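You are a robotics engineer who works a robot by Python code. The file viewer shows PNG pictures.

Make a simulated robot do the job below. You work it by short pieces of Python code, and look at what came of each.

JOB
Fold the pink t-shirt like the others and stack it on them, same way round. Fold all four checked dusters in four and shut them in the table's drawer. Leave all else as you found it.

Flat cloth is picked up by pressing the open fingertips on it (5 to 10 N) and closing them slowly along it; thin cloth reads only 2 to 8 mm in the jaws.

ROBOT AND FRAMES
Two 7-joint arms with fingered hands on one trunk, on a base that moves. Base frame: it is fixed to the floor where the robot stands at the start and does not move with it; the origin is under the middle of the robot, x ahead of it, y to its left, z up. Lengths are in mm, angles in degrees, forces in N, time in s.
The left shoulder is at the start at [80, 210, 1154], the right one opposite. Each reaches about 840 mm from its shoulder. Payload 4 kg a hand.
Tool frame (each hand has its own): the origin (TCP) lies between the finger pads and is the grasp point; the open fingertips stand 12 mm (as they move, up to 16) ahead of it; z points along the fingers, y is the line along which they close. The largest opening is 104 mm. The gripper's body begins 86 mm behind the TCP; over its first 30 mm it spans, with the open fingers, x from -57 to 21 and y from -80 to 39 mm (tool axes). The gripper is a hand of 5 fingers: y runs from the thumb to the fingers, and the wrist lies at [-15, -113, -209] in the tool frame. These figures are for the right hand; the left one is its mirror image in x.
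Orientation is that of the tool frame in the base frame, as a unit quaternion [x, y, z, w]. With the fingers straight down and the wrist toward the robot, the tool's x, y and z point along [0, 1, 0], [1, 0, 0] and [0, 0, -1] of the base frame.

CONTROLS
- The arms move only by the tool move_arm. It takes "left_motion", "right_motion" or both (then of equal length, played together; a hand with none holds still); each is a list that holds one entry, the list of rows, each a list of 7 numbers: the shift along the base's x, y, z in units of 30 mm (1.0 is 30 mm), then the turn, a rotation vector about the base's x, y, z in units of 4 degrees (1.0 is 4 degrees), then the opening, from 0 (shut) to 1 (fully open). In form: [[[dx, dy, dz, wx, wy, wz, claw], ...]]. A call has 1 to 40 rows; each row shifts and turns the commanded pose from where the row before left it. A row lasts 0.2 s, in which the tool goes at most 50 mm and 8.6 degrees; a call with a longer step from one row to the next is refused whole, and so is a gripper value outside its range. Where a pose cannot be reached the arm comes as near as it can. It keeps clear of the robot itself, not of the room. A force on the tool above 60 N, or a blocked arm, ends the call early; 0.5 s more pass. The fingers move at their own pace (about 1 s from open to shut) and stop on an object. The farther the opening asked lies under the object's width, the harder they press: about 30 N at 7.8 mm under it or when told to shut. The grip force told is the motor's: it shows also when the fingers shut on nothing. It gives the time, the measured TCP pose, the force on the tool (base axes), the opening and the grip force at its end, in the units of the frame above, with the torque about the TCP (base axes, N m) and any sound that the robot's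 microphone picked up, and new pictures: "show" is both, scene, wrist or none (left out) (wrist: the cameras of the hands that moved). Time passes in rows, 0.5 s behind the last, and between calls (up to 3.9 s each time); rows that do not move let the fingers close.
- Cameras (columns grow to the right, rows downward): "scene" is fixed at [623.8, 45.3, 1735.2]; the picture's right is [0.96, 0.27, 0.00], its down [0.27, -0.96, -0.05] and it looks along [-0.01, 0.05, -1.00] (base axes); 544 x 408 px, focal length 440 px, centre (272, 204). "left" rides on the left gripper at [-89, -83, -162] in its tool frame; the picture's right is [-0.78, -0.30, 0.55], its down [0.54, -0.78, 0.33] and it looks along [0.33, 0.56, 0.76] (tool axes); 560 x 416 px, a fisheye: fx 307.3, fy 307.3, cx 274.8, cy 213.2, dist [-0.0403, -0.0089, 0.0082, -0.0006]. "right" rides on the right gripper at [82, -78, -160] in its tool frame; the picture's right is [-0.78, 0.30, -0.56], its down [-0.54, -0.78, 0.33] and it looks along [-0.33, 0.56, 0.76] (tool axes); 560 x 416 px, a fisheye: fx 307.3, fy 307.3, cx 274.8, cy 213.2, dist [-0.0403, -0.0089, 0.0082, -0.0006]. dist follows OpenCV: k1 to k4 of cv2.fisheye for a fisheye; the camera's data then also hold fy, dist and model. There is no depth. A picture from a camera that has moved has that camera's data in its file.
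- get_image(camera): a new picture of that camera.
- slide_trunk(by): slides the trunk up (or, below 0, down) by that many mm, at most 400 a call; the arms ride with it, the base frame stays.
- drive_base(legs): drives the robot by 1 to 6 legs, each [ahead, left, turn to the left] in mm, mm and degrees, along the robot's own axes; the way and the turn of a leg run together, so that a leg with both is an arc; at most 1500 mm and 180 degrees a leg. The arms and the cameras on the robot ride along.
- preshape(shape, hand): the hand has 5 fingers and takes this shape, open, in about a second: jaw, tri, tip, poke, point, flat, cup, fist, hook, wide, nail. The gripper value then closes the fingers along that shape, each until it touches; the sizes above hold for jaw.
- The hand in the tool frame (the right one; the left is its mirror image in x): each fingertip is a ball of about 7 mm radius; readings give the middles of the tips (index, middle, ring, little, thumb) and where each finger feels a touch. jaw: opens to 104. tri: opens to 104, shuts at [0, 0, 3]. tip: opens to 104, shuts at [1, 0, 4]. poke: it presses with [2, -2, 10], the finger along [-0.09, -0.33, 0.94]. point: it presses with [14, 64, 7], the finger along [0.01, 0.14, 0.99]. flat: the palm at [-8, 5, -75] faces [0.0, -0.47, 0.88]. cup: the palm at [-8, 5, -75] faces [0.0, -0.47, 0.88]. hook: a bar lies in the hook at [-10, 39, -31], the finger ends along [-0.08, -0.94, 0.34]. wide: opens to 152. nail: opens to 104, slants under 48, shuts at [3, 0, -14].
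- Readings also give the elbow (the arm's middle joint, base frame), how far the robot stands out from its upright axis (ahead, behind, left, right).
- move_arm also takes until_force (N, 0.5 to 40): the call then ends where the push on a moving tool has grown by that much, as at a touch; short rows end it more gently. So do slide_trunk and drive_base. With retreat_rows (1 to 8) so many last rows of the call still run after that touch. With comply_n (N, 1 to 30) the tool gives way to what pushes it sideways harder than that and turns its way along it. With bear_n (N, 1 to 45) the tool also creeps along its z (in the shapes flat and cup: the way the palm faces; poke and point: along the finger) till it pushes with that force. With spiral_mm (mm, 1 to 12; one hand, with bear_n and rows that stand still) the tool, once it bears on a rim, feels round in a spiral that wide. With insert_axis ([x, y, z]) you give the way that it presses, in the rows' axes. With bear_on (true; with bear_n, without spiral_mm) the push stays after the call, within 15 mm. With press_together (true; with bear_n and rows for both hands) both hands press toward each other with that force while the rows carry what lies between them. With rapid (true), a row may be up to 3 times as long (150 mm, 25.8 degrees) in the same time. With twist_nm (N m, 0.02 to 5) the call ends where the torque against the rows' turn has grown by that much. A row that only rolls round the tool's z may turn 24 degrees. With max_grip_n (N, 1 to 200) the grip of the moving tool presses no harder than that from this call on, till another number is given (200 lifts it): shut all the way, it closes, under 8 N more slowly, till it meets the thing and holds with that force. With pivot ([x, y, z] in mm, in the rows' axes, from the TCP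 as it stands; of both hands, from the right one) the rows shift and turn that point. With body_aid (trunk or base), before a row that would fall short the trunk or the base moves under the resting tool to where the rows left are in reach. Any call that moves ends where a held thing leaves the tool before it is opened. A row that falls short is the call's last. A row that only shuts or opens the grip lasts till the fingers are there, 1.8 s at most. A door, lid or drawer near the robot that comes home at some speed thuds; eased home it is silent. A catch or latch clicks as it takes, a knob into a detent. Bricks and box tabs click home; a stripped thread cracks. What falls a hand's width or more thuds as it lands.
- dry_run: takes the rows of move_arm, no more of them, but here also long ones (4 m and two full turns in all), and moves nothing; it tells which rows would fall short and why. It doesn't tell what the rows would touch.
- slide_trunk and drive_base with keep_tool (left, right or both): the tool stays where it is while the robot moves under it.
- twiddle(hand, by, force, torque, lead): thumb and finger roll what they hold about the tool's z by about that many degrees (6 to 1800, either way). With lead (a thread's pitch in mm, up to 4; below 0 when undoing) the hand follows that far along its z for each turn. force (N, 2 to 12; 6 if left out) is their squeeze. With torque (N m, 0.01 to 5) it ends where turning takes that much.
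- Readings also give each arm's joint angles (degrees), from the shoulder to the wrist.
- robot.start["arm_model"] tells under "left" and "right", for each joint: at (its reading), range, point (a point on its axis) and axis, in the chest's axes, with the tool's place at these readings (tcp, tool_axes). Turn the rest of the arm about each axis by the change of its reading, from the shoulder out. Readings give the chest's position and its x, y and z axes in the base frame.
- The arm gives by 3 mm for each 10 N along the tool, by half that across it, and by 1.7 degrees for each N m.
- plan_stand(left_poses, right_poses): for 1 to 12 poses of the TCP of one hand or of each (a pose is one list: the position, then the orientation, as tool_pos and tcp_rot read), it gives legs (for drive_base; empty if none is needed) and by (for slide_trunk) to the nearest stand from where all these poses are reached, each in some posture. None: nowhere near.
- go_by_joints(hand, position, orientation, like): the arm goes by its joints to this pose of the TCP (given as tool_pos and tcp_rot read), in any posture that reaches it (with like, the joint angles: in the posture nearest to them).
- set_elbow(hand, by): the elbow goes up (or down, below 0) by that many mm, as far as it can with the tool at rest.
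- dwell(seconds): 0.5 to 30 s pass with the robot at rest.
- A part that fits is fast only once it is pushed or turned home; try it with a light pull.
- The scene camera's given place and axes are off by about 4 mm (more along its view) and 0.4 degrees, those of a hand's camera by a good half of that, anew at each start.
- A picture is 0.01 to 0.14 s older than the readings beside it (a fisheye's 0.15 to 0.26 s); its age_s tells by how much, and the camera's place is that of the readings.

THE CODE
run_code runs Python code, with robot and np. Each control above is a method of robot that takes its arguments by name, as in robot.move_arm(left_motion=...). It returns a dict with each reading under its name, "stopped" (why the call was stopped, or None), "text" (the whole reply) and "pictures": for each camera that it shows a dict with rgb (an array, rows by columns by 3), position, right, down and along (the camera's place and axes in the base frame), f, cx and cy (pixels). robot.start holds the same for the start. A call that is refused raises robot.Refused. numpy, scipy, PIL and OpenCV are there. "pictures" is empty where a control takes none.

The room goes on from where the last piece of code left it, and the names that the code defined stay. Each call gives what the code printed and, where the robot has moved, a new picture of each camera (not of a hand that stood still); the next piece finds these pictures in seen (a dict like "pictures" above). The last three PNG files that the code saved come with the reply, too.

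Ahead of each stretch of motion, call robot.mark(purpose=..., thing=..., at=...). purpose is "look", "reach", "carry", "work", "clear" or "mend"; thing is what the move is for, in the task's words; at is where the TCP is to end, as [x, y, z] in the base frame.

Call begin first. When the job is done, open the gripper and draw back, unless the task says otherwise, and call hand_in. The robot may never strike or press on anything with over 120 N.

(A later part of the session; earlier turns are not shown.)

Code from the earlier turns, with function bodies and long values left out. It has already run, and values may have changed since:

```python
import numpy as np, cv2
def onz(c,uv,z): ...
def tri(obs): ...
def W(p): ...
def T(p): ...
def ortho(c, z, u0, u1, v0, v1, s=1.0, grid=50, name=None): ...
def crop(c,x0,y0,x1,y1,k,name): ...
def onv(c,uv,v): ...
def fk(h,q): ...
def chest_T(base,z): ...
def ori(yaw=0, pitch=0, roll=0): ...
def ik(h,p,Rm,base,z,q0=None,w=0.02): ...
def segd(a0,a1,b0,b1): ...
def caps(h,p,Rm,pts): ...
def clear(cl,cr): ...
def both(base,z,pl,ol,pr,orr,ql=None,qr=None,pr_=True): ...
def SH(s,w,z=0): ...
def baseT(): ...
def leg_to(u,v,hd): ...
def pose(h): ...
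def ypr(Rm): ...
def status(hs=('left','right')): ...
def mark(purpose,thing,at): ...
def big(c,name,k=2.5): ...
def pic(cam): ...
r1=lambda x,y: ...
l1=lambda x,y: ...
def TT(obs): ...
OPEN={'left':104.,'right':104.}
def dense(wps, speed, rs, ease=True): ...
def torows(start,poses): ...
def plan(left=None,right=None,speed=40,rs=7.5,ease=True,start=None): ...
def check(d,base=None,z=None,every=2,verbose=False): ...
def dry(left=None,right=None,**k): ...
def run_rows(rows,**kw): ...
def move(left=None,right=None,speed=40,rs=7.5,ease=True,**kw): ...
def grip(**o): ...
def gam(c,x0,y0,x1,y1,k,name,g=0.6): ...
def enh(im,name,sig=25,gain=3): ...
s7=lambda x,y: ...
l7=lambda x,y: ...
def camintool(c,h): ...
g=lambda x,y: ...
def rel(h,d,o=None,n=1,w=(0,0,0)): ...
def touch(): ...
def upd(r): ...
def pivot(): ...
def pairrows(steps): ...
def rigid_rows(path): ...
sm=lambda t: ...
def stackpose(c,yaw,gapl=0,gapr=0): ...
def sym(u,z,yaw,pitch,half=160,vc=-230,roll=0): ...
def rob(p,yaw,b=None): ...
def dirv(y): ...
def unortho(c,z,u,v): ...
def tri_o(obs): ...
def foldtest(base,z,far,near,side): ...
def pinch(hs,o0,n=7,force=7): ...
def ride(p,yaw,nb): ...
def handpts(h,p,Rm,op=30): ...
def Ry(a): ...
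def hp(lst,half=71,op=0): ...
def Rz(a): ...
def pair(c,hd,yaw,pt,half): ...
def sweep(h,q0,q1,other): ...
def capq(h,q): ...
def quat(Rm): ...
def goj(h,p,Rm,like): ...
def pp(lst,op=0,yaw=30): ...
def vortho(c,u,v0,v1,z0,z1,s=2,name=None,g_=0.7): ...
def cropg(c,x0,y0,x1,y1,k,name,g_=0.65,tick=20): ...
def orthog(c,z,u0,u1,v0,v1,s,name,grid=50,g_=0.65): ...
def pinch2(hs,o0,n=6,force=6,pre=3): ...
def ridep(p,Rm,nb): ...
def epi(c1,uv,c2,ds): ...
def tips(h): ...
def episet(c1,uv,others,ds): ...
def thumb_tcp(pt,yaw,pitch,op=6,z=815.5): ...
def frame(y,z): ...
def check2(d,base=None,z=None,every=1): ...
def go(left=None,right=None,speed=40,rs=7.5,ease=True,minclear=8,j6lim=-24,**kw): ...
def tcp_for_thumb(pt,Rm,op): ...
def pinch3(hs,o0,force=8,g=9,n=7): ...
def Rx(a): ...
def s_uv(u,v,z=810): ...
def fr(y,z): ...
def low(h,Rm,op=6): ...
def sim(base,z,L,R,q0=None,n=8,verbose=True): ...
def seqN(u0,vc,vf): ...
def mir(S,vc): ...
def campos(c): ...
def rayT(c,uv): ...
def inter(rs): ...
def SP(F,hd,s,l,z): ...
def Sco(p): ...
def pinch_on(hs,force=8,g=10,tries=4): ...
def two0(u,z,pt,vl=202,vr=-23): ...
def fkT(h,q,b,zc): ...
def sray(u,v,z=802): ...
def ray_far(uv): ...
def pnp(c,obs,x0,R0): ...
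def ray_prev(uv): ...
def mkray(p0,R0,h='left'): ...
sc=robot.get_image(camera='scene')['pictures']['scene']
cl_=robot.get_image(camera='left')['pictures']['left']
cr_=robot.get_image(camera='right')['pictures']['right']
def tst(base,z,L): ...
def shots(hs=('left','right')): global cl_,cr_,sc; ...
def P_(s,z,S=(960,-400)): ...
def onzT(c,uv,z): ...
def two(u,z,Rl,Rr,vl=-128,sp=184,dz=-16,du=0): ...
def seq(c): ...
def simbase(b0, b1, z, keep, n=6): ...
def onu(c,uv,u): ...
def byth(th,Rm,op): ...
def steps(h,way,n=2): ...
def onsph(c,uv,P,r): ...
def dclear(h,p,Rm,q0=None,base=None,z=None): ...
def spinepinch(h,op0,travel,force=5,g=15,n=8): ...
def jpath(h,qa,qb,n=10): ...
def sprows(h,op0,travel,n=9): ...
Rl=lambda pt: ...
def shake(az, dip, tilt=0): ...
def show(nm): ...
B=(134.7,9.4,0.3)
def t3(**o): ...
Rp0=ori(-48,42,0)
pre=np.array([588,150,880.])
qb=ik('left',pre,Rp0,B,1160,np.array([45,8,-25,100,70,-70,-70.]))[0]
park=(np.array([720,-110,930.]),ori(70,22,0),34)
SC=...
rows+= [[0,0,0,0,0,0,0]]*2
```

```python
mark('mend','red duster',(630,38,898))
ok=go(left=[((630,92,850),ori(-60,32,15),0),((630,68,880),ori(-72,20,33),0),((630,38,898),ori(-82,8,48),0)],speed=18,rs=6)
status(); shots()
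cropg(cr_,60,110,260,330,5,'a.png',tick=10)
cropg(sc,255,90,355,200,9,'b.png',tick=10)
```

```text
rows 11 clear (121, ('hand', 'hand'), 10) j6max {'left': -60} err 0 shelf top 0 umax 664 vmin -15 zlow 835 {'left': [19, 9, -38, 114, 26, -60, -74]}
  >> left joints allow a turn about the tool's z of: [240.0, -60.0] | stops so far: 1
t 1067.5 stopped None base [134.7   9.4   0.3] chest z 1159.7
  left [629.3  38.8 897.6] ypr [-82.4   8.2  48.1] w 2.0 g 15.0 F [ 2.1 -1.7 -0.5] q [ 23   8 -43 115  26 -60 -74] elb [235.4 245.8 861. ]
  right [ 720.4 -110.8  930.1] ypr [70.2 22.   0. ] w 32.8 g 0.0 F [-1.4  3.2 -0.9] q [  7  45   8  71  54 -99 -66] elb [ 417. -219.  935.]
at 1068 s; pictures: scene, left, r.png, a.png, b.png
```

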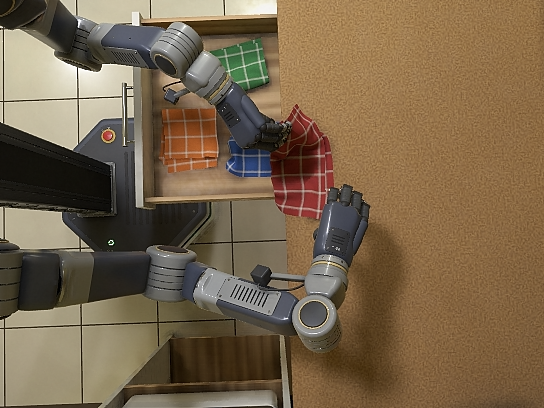

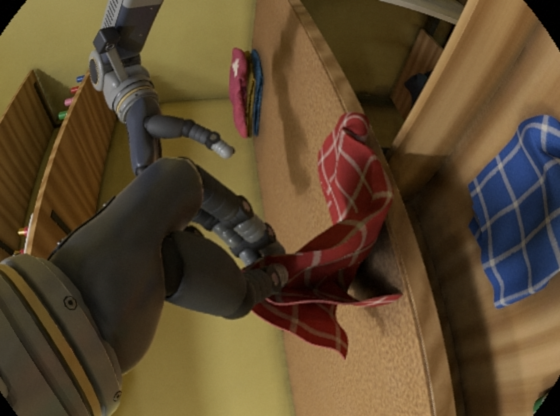

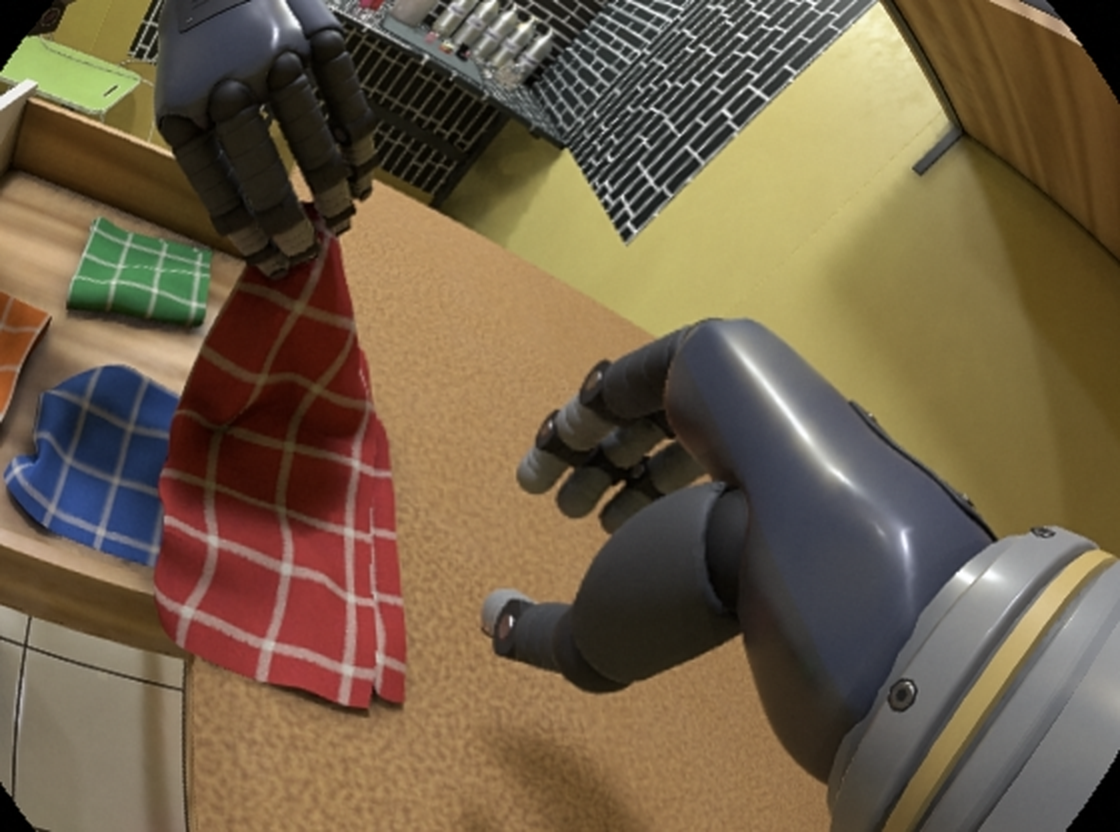

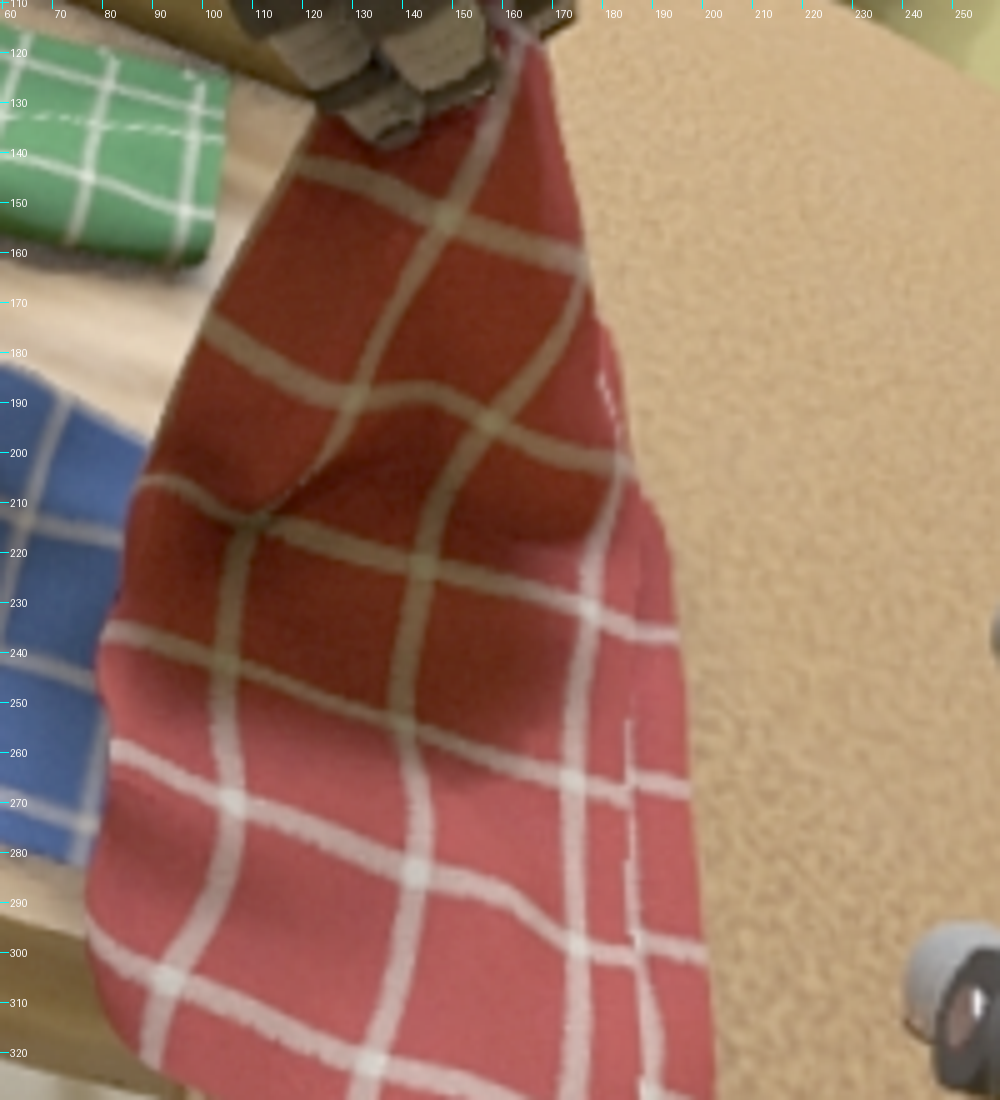

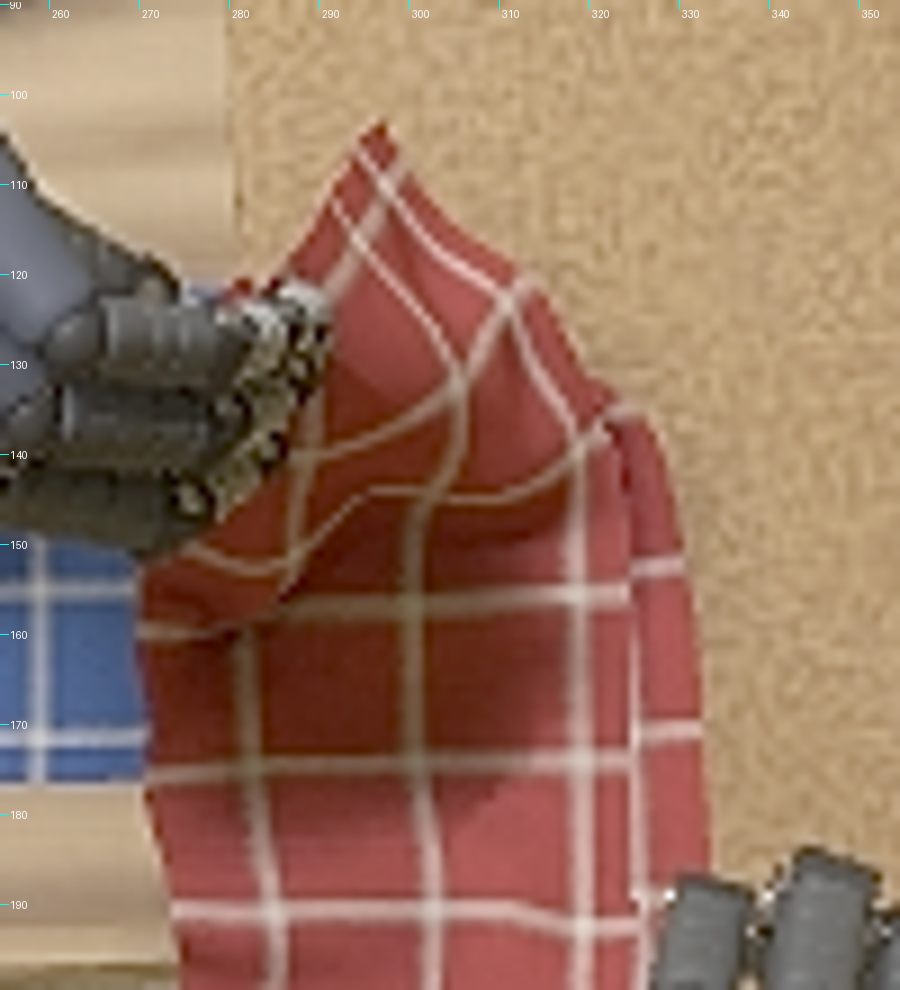

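```python
cropg(cl_,230,180,420,375,6,'a.png',tick=10)
print('top corner',t3(l=(346,357),s=(296,103)))
for z in (803,812,825): print(z,onzT(cl_,(400,296),z))
print(campos(cl_))
```

```text
top corner (array([666.9, 107.6, 842.4]), [1.1, 1.1])
803 [636.1  74.  803. ]
812 [621.9  76.3 812. ]
825 [601.5  79.6 825. ]
[442.2 104.9 926.3]
at 1068 s; pictures: a.png
```

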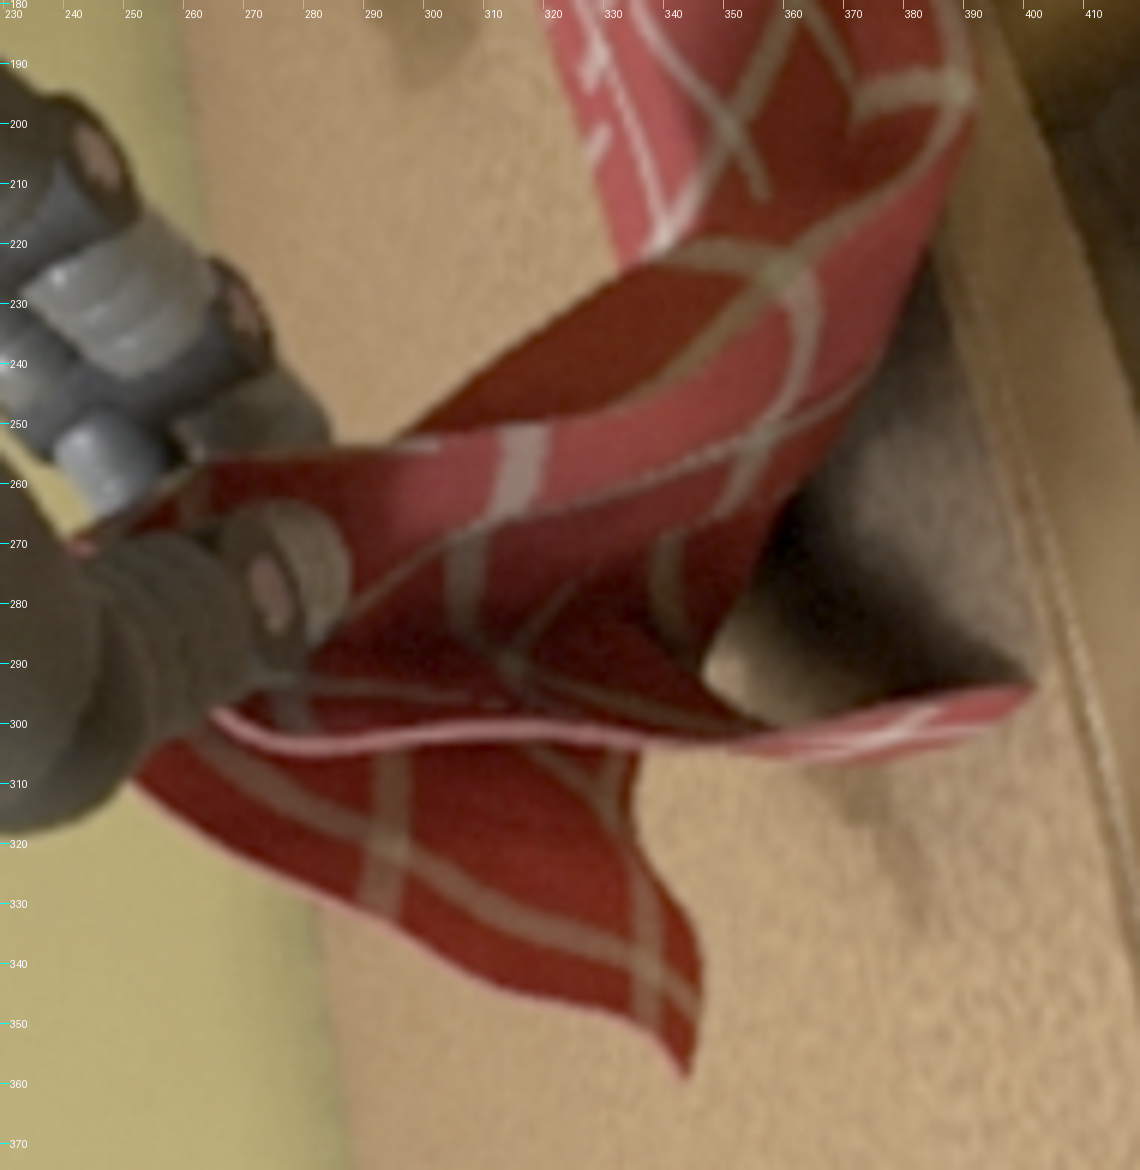

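```python
mark('mend','red duster',(634,28,920))
ok=go(left=[((632,33,910),ori(-92,4,55),0),((634,28,920),ori(-102,0,62),0)],speed=15,rs=6)
status(); shots()
cropg(cl_,230,160,440,390,5,'a.png',tick=10)
cropg(sc,255,90,355,200,9,'b.png',tick=10)
```

```text
rows 6 clear (111, ('fing', 'fing'), 5) j6max {'left': -60} err 0 shelf top 0 umax 666 vmin -18 zlow 907 {'left': [29, 12, -43, 111, 46, -62, -106]}
  >> left joints allow a turn about the tool's z of: [230.0, -80.0] | stops so far: 1
t 1069.4 stopped None base [134.7   9.4   0.3] chest z 1159.7
  left [633.8  28.  920.2] ypr [-102.   -0.   62.] w 2.0 g 15.4 F [ 2.  -2.  -1.3] q [  28   11  -43  113   45  -62 -106] elb [245.7 255.1 863. ]
  right [ 720.3 -110.8  930.1] ypr [70.2 22.   0. ] w 32.8 g 0.2 F [-1.1  3.1 -0.9] q [  7  45   8  71  54 -99 -66] elb [ 417. -219.  935.]
at 1069 s; pictures: scene, left, r.png, a.png, b.png
```

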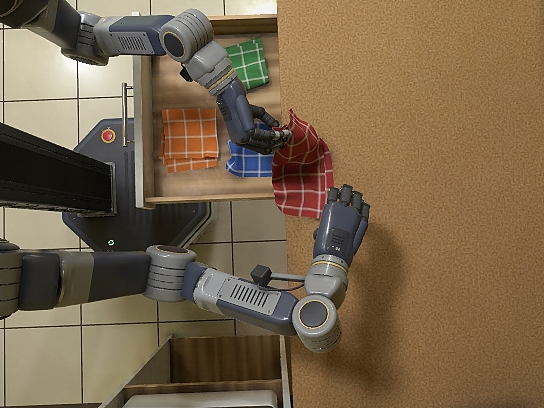

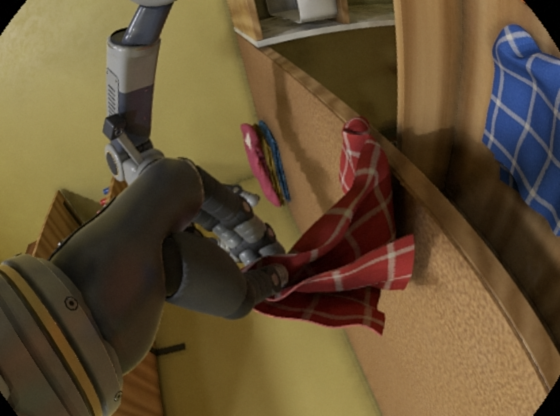

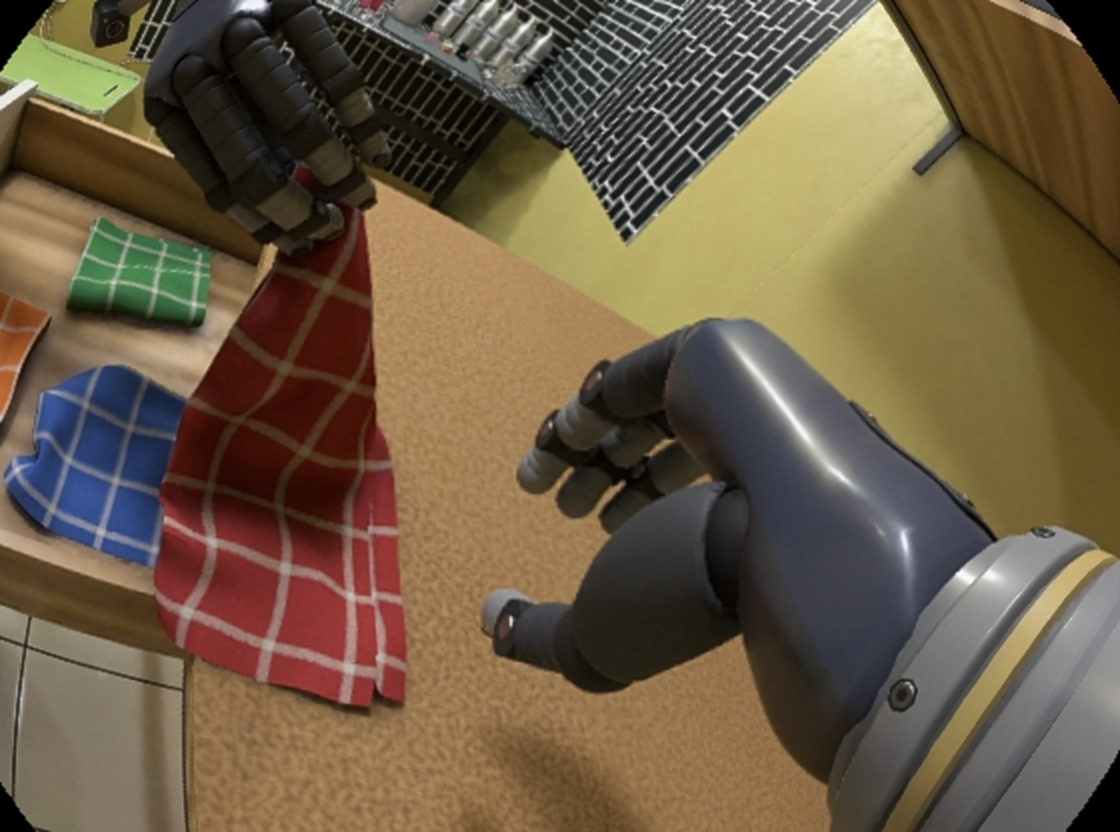

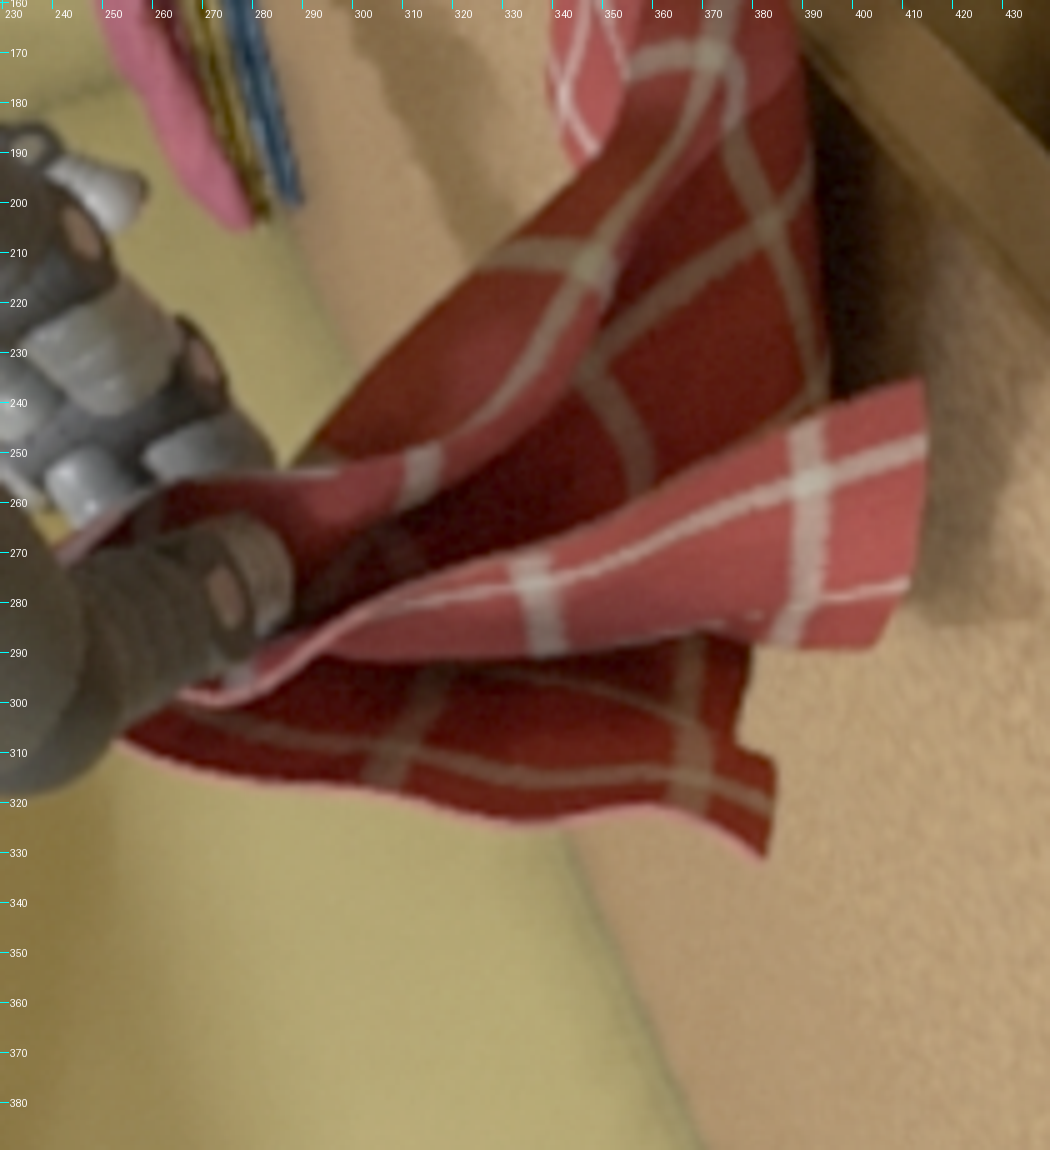

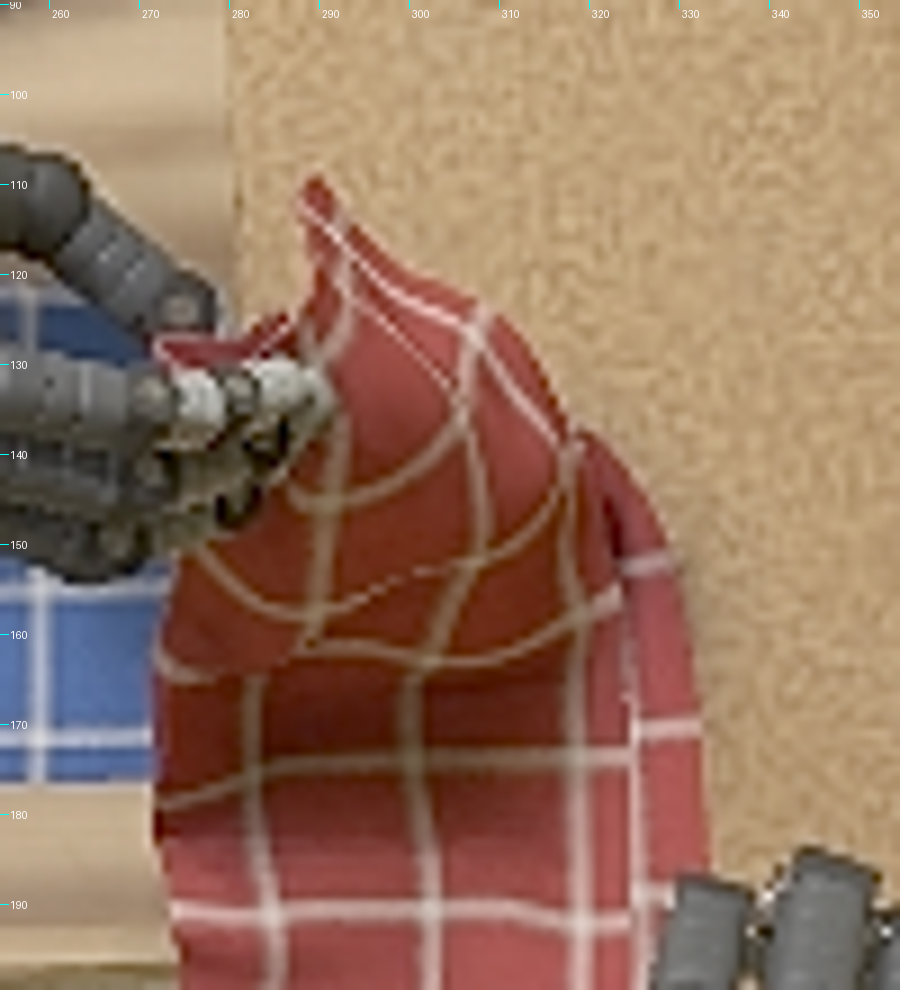

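```python
cropg(cl_,325,105,405,205,10,'a.png',tick=10)
cropg(cr_,60,240,140,350,9,'b.png',tick=10)
orthog(sc,803,560,760,-170,30,5,'c.png',grid=25)
for h in ('left',): print(tips(h))
```

```text
[array([634.,  22., 914.]), array([639.8,  20.6, 928.8]), array([647.4,  24. , 945.3]), array([641.8,  23.2, 963. ]), array([637.1,  35.6, 918.2])]
at 1069 s; pictures: a.png, b.png, c.png
```

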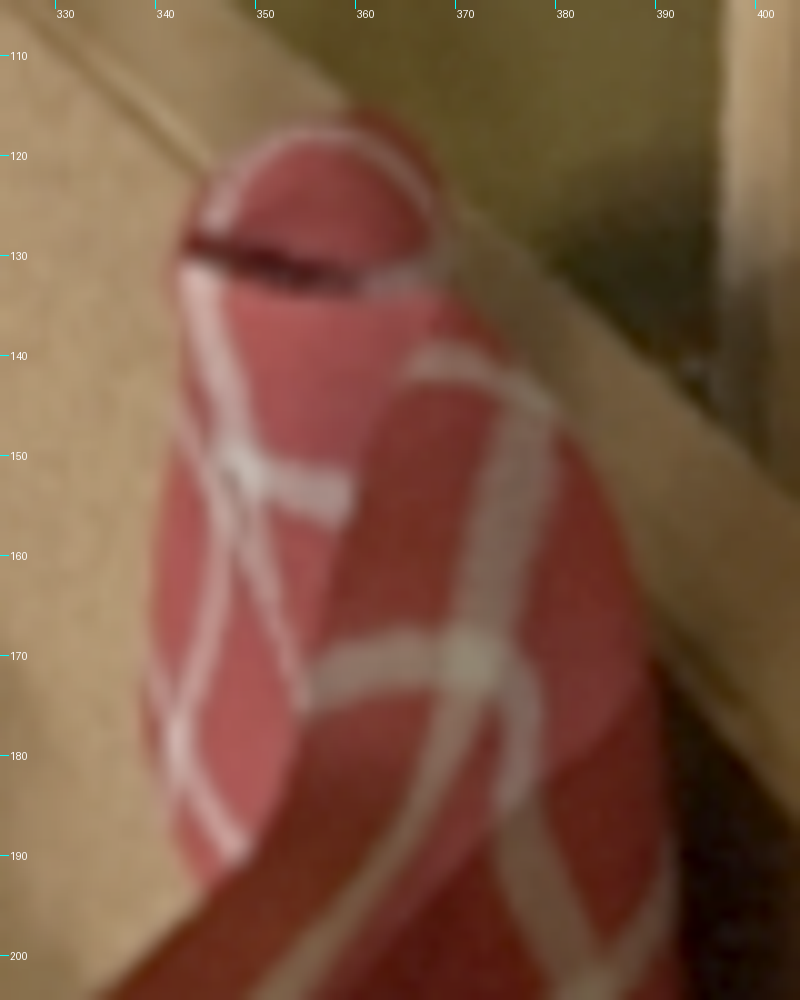

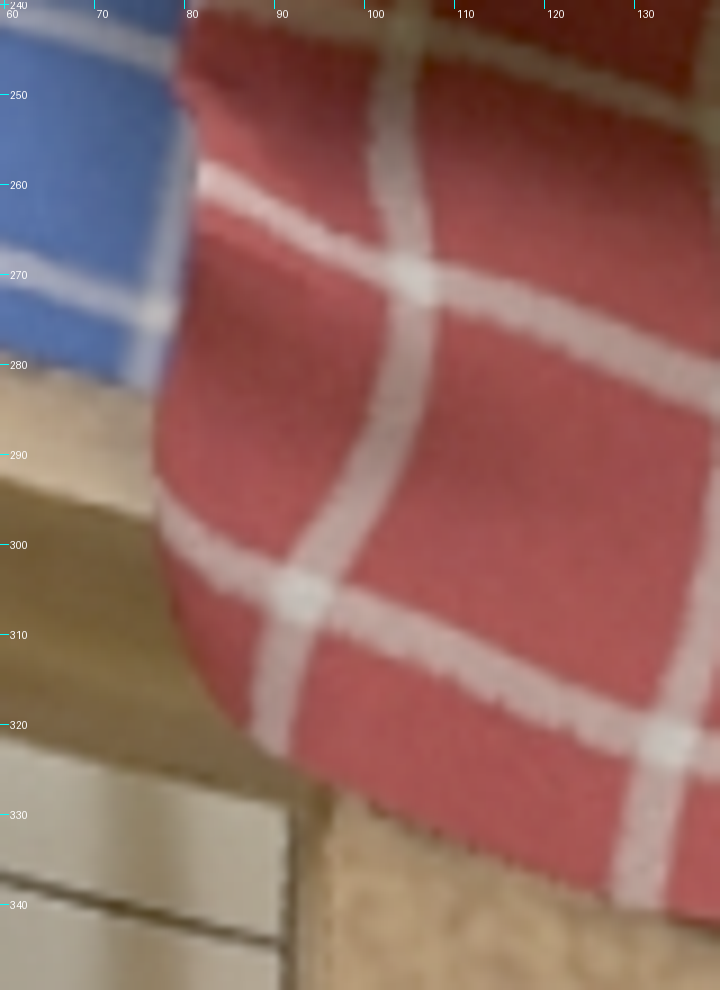

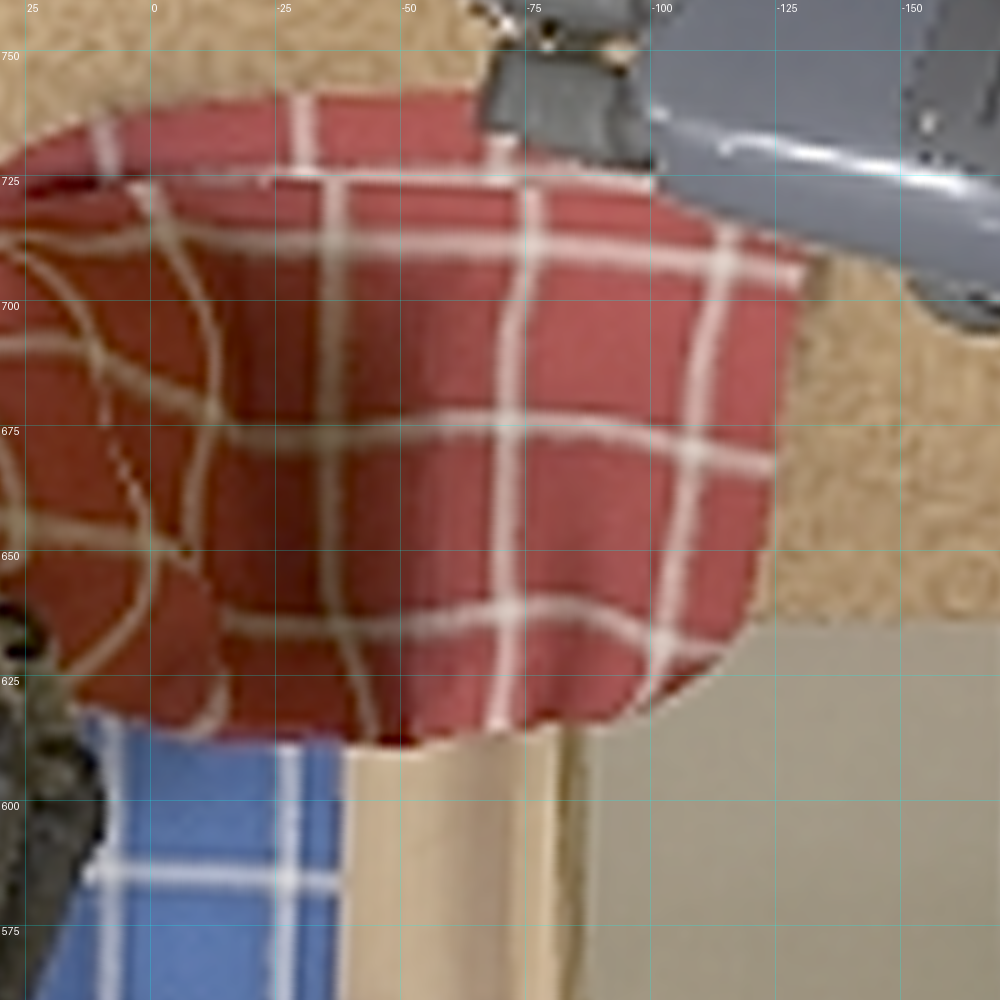

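```python
Rq=ori(20,40,0)
p1=byth(np.array([590,-118,790.]),Rq,64)
print(p1[0])
mark('mend','red duster',p1[0])
ok=go(right=[((680,-135,915),ori(48,28,0),45),((630,-125,875),ori(28,36,0),58),p1],speed=28,rs=7.5)
status(); shots()
cropg(cr_,170,170,370,370,5,'a.png',tick=10)
```

```text
[ 616.6 -108.3  817.7]
rows 10 clear (91, ('hand', 'hand'), 7) j6max {'right': -23} err 0 shelf top 0 umax 768 vmin -351 zlow 825 {'right': [-4, -15, 3, 107, 51, -23, -52]}
NOT RUN (check)
t 1069.4 stopped None base [134.7   9.4   0.3] chest z 1159.7
  left [633.8  28.  920.2] ypr [-102.   -0.   62.] w 2.0 g 15.4 F [ 2.  -2.  -1.3] q [  28   11  -43  113   45  -62 -106] elb [245.7 255.1 863. ]
  right [ 720.3 -110.8  930.1] ypr [70.2 22.   0. ] w 32.8 g 0.2 F [-1.1  3.1 -0.9] q [  7  45   8  71  54 -99 -66] elb [ 417. -219.  935.]
at 1070 s; pictures: l.png, r.png, a.png
```

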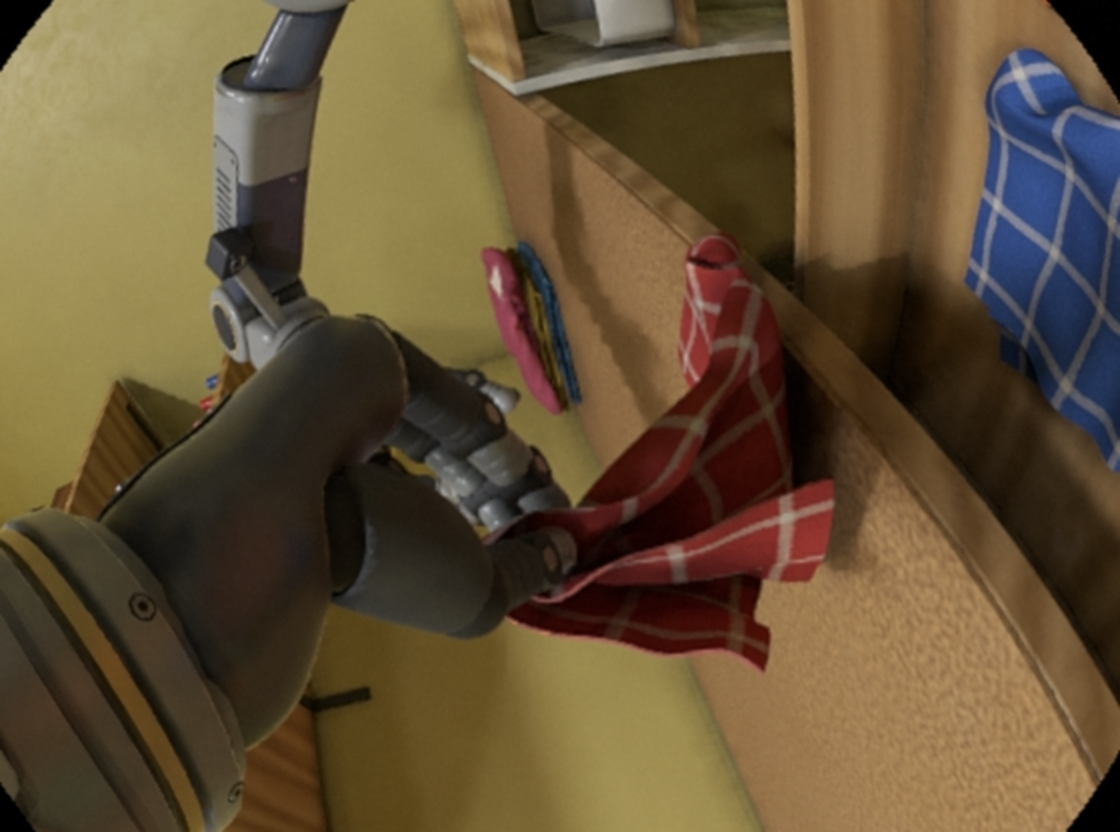

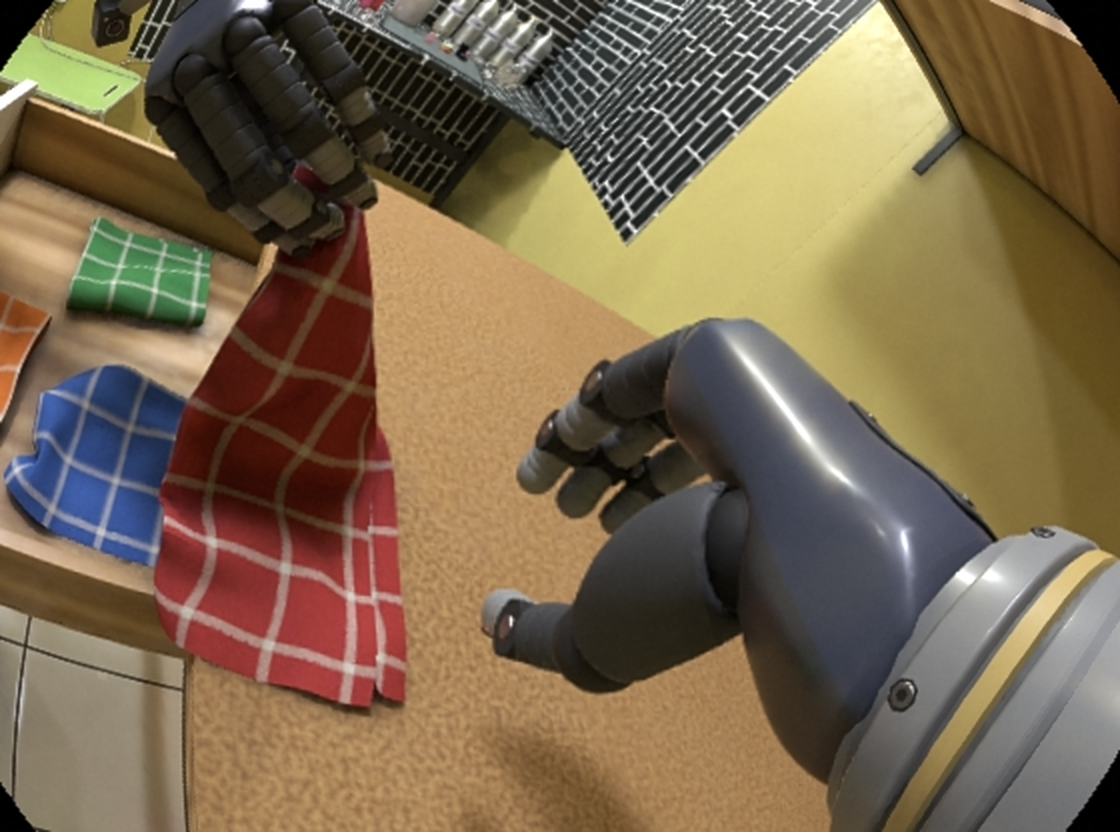

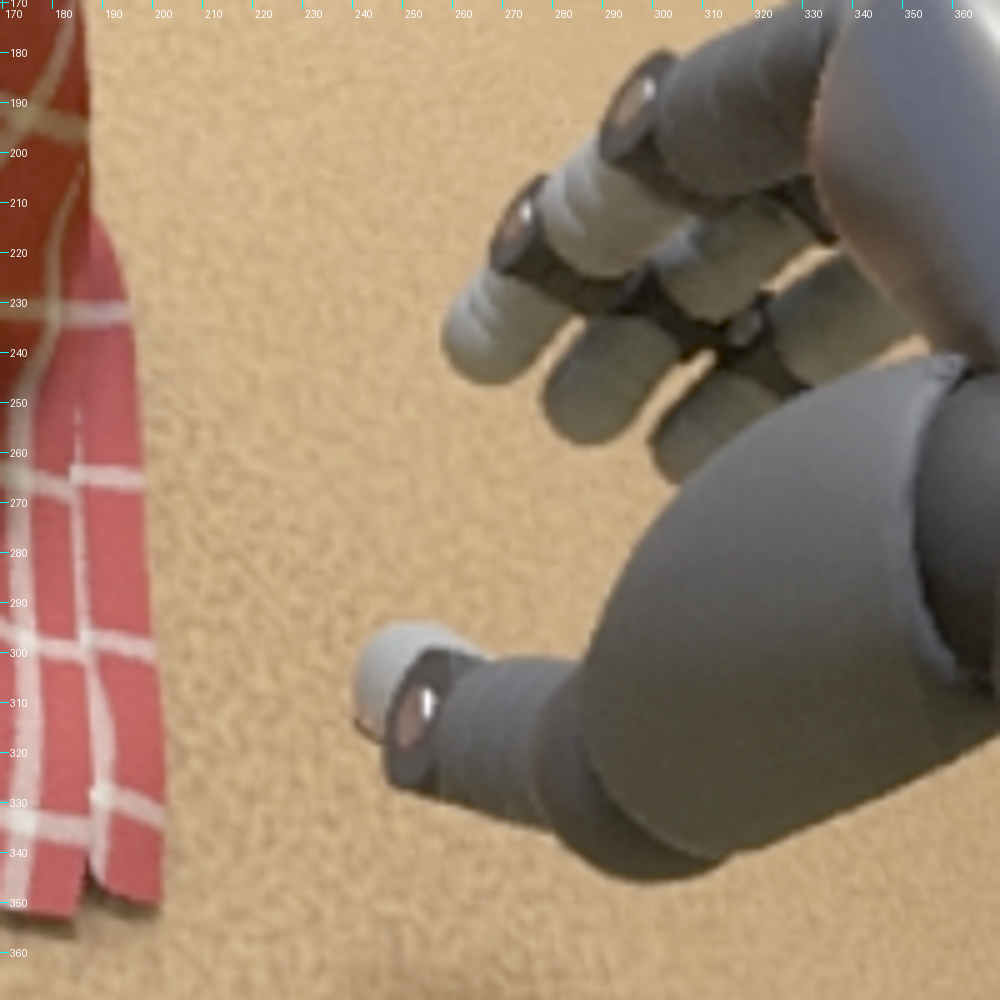

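```python
Rq=ori(38,40,0)
p1=byth(np.array([596,-130,792.]),Rq,64)
print(p1[0])
mark('mend','red duster',p1[0])
ok=go(right=[((675,-130,912),ori(56,28,0),45),((632,-125,872),ori(44,36,0),58),p1],speed=28,rs=7.5)
status(); shots()
cropg(cr_,170,170,370,370,5,'a.png',tick=10)
```

```text
[ 618.3 -112.6  819.7]
rows 8 clear (99, ('hand', 'hand'), 4) j6max {'right': -53} err 0 shelf top 0 umax 762 vmin -355 zlow 827 {'right': [2, -6, 12, 100, 71, -53, -74]}
  >> right joints allow a turn about the tool's z of: [30.0, -280.0] | stops so far: 1
t 1072.0 stopped None base [134.7   9.4   0.3] chest z 1159.8
  left [634.1  28.2 920.6] ypr [-101.9    0.    62. ] w 2.0 g 15.0 F [ 2.7 -2.3 -1.2] q [  28   11  -43  113   45  -62 -106] elb [247.  255.7 863. ]
  right [ 618.  -112.7  819.1] ypr [37.8 40.   0. ] w 64.0 g 0.1 F [0.  2.3 0.1] q [  1  -7  13 101  72 -53 -75] elb [ 160.6 -193.3  865. ]
at 1072 s; pictures: scene, right, l.png, r.png, a.png
```

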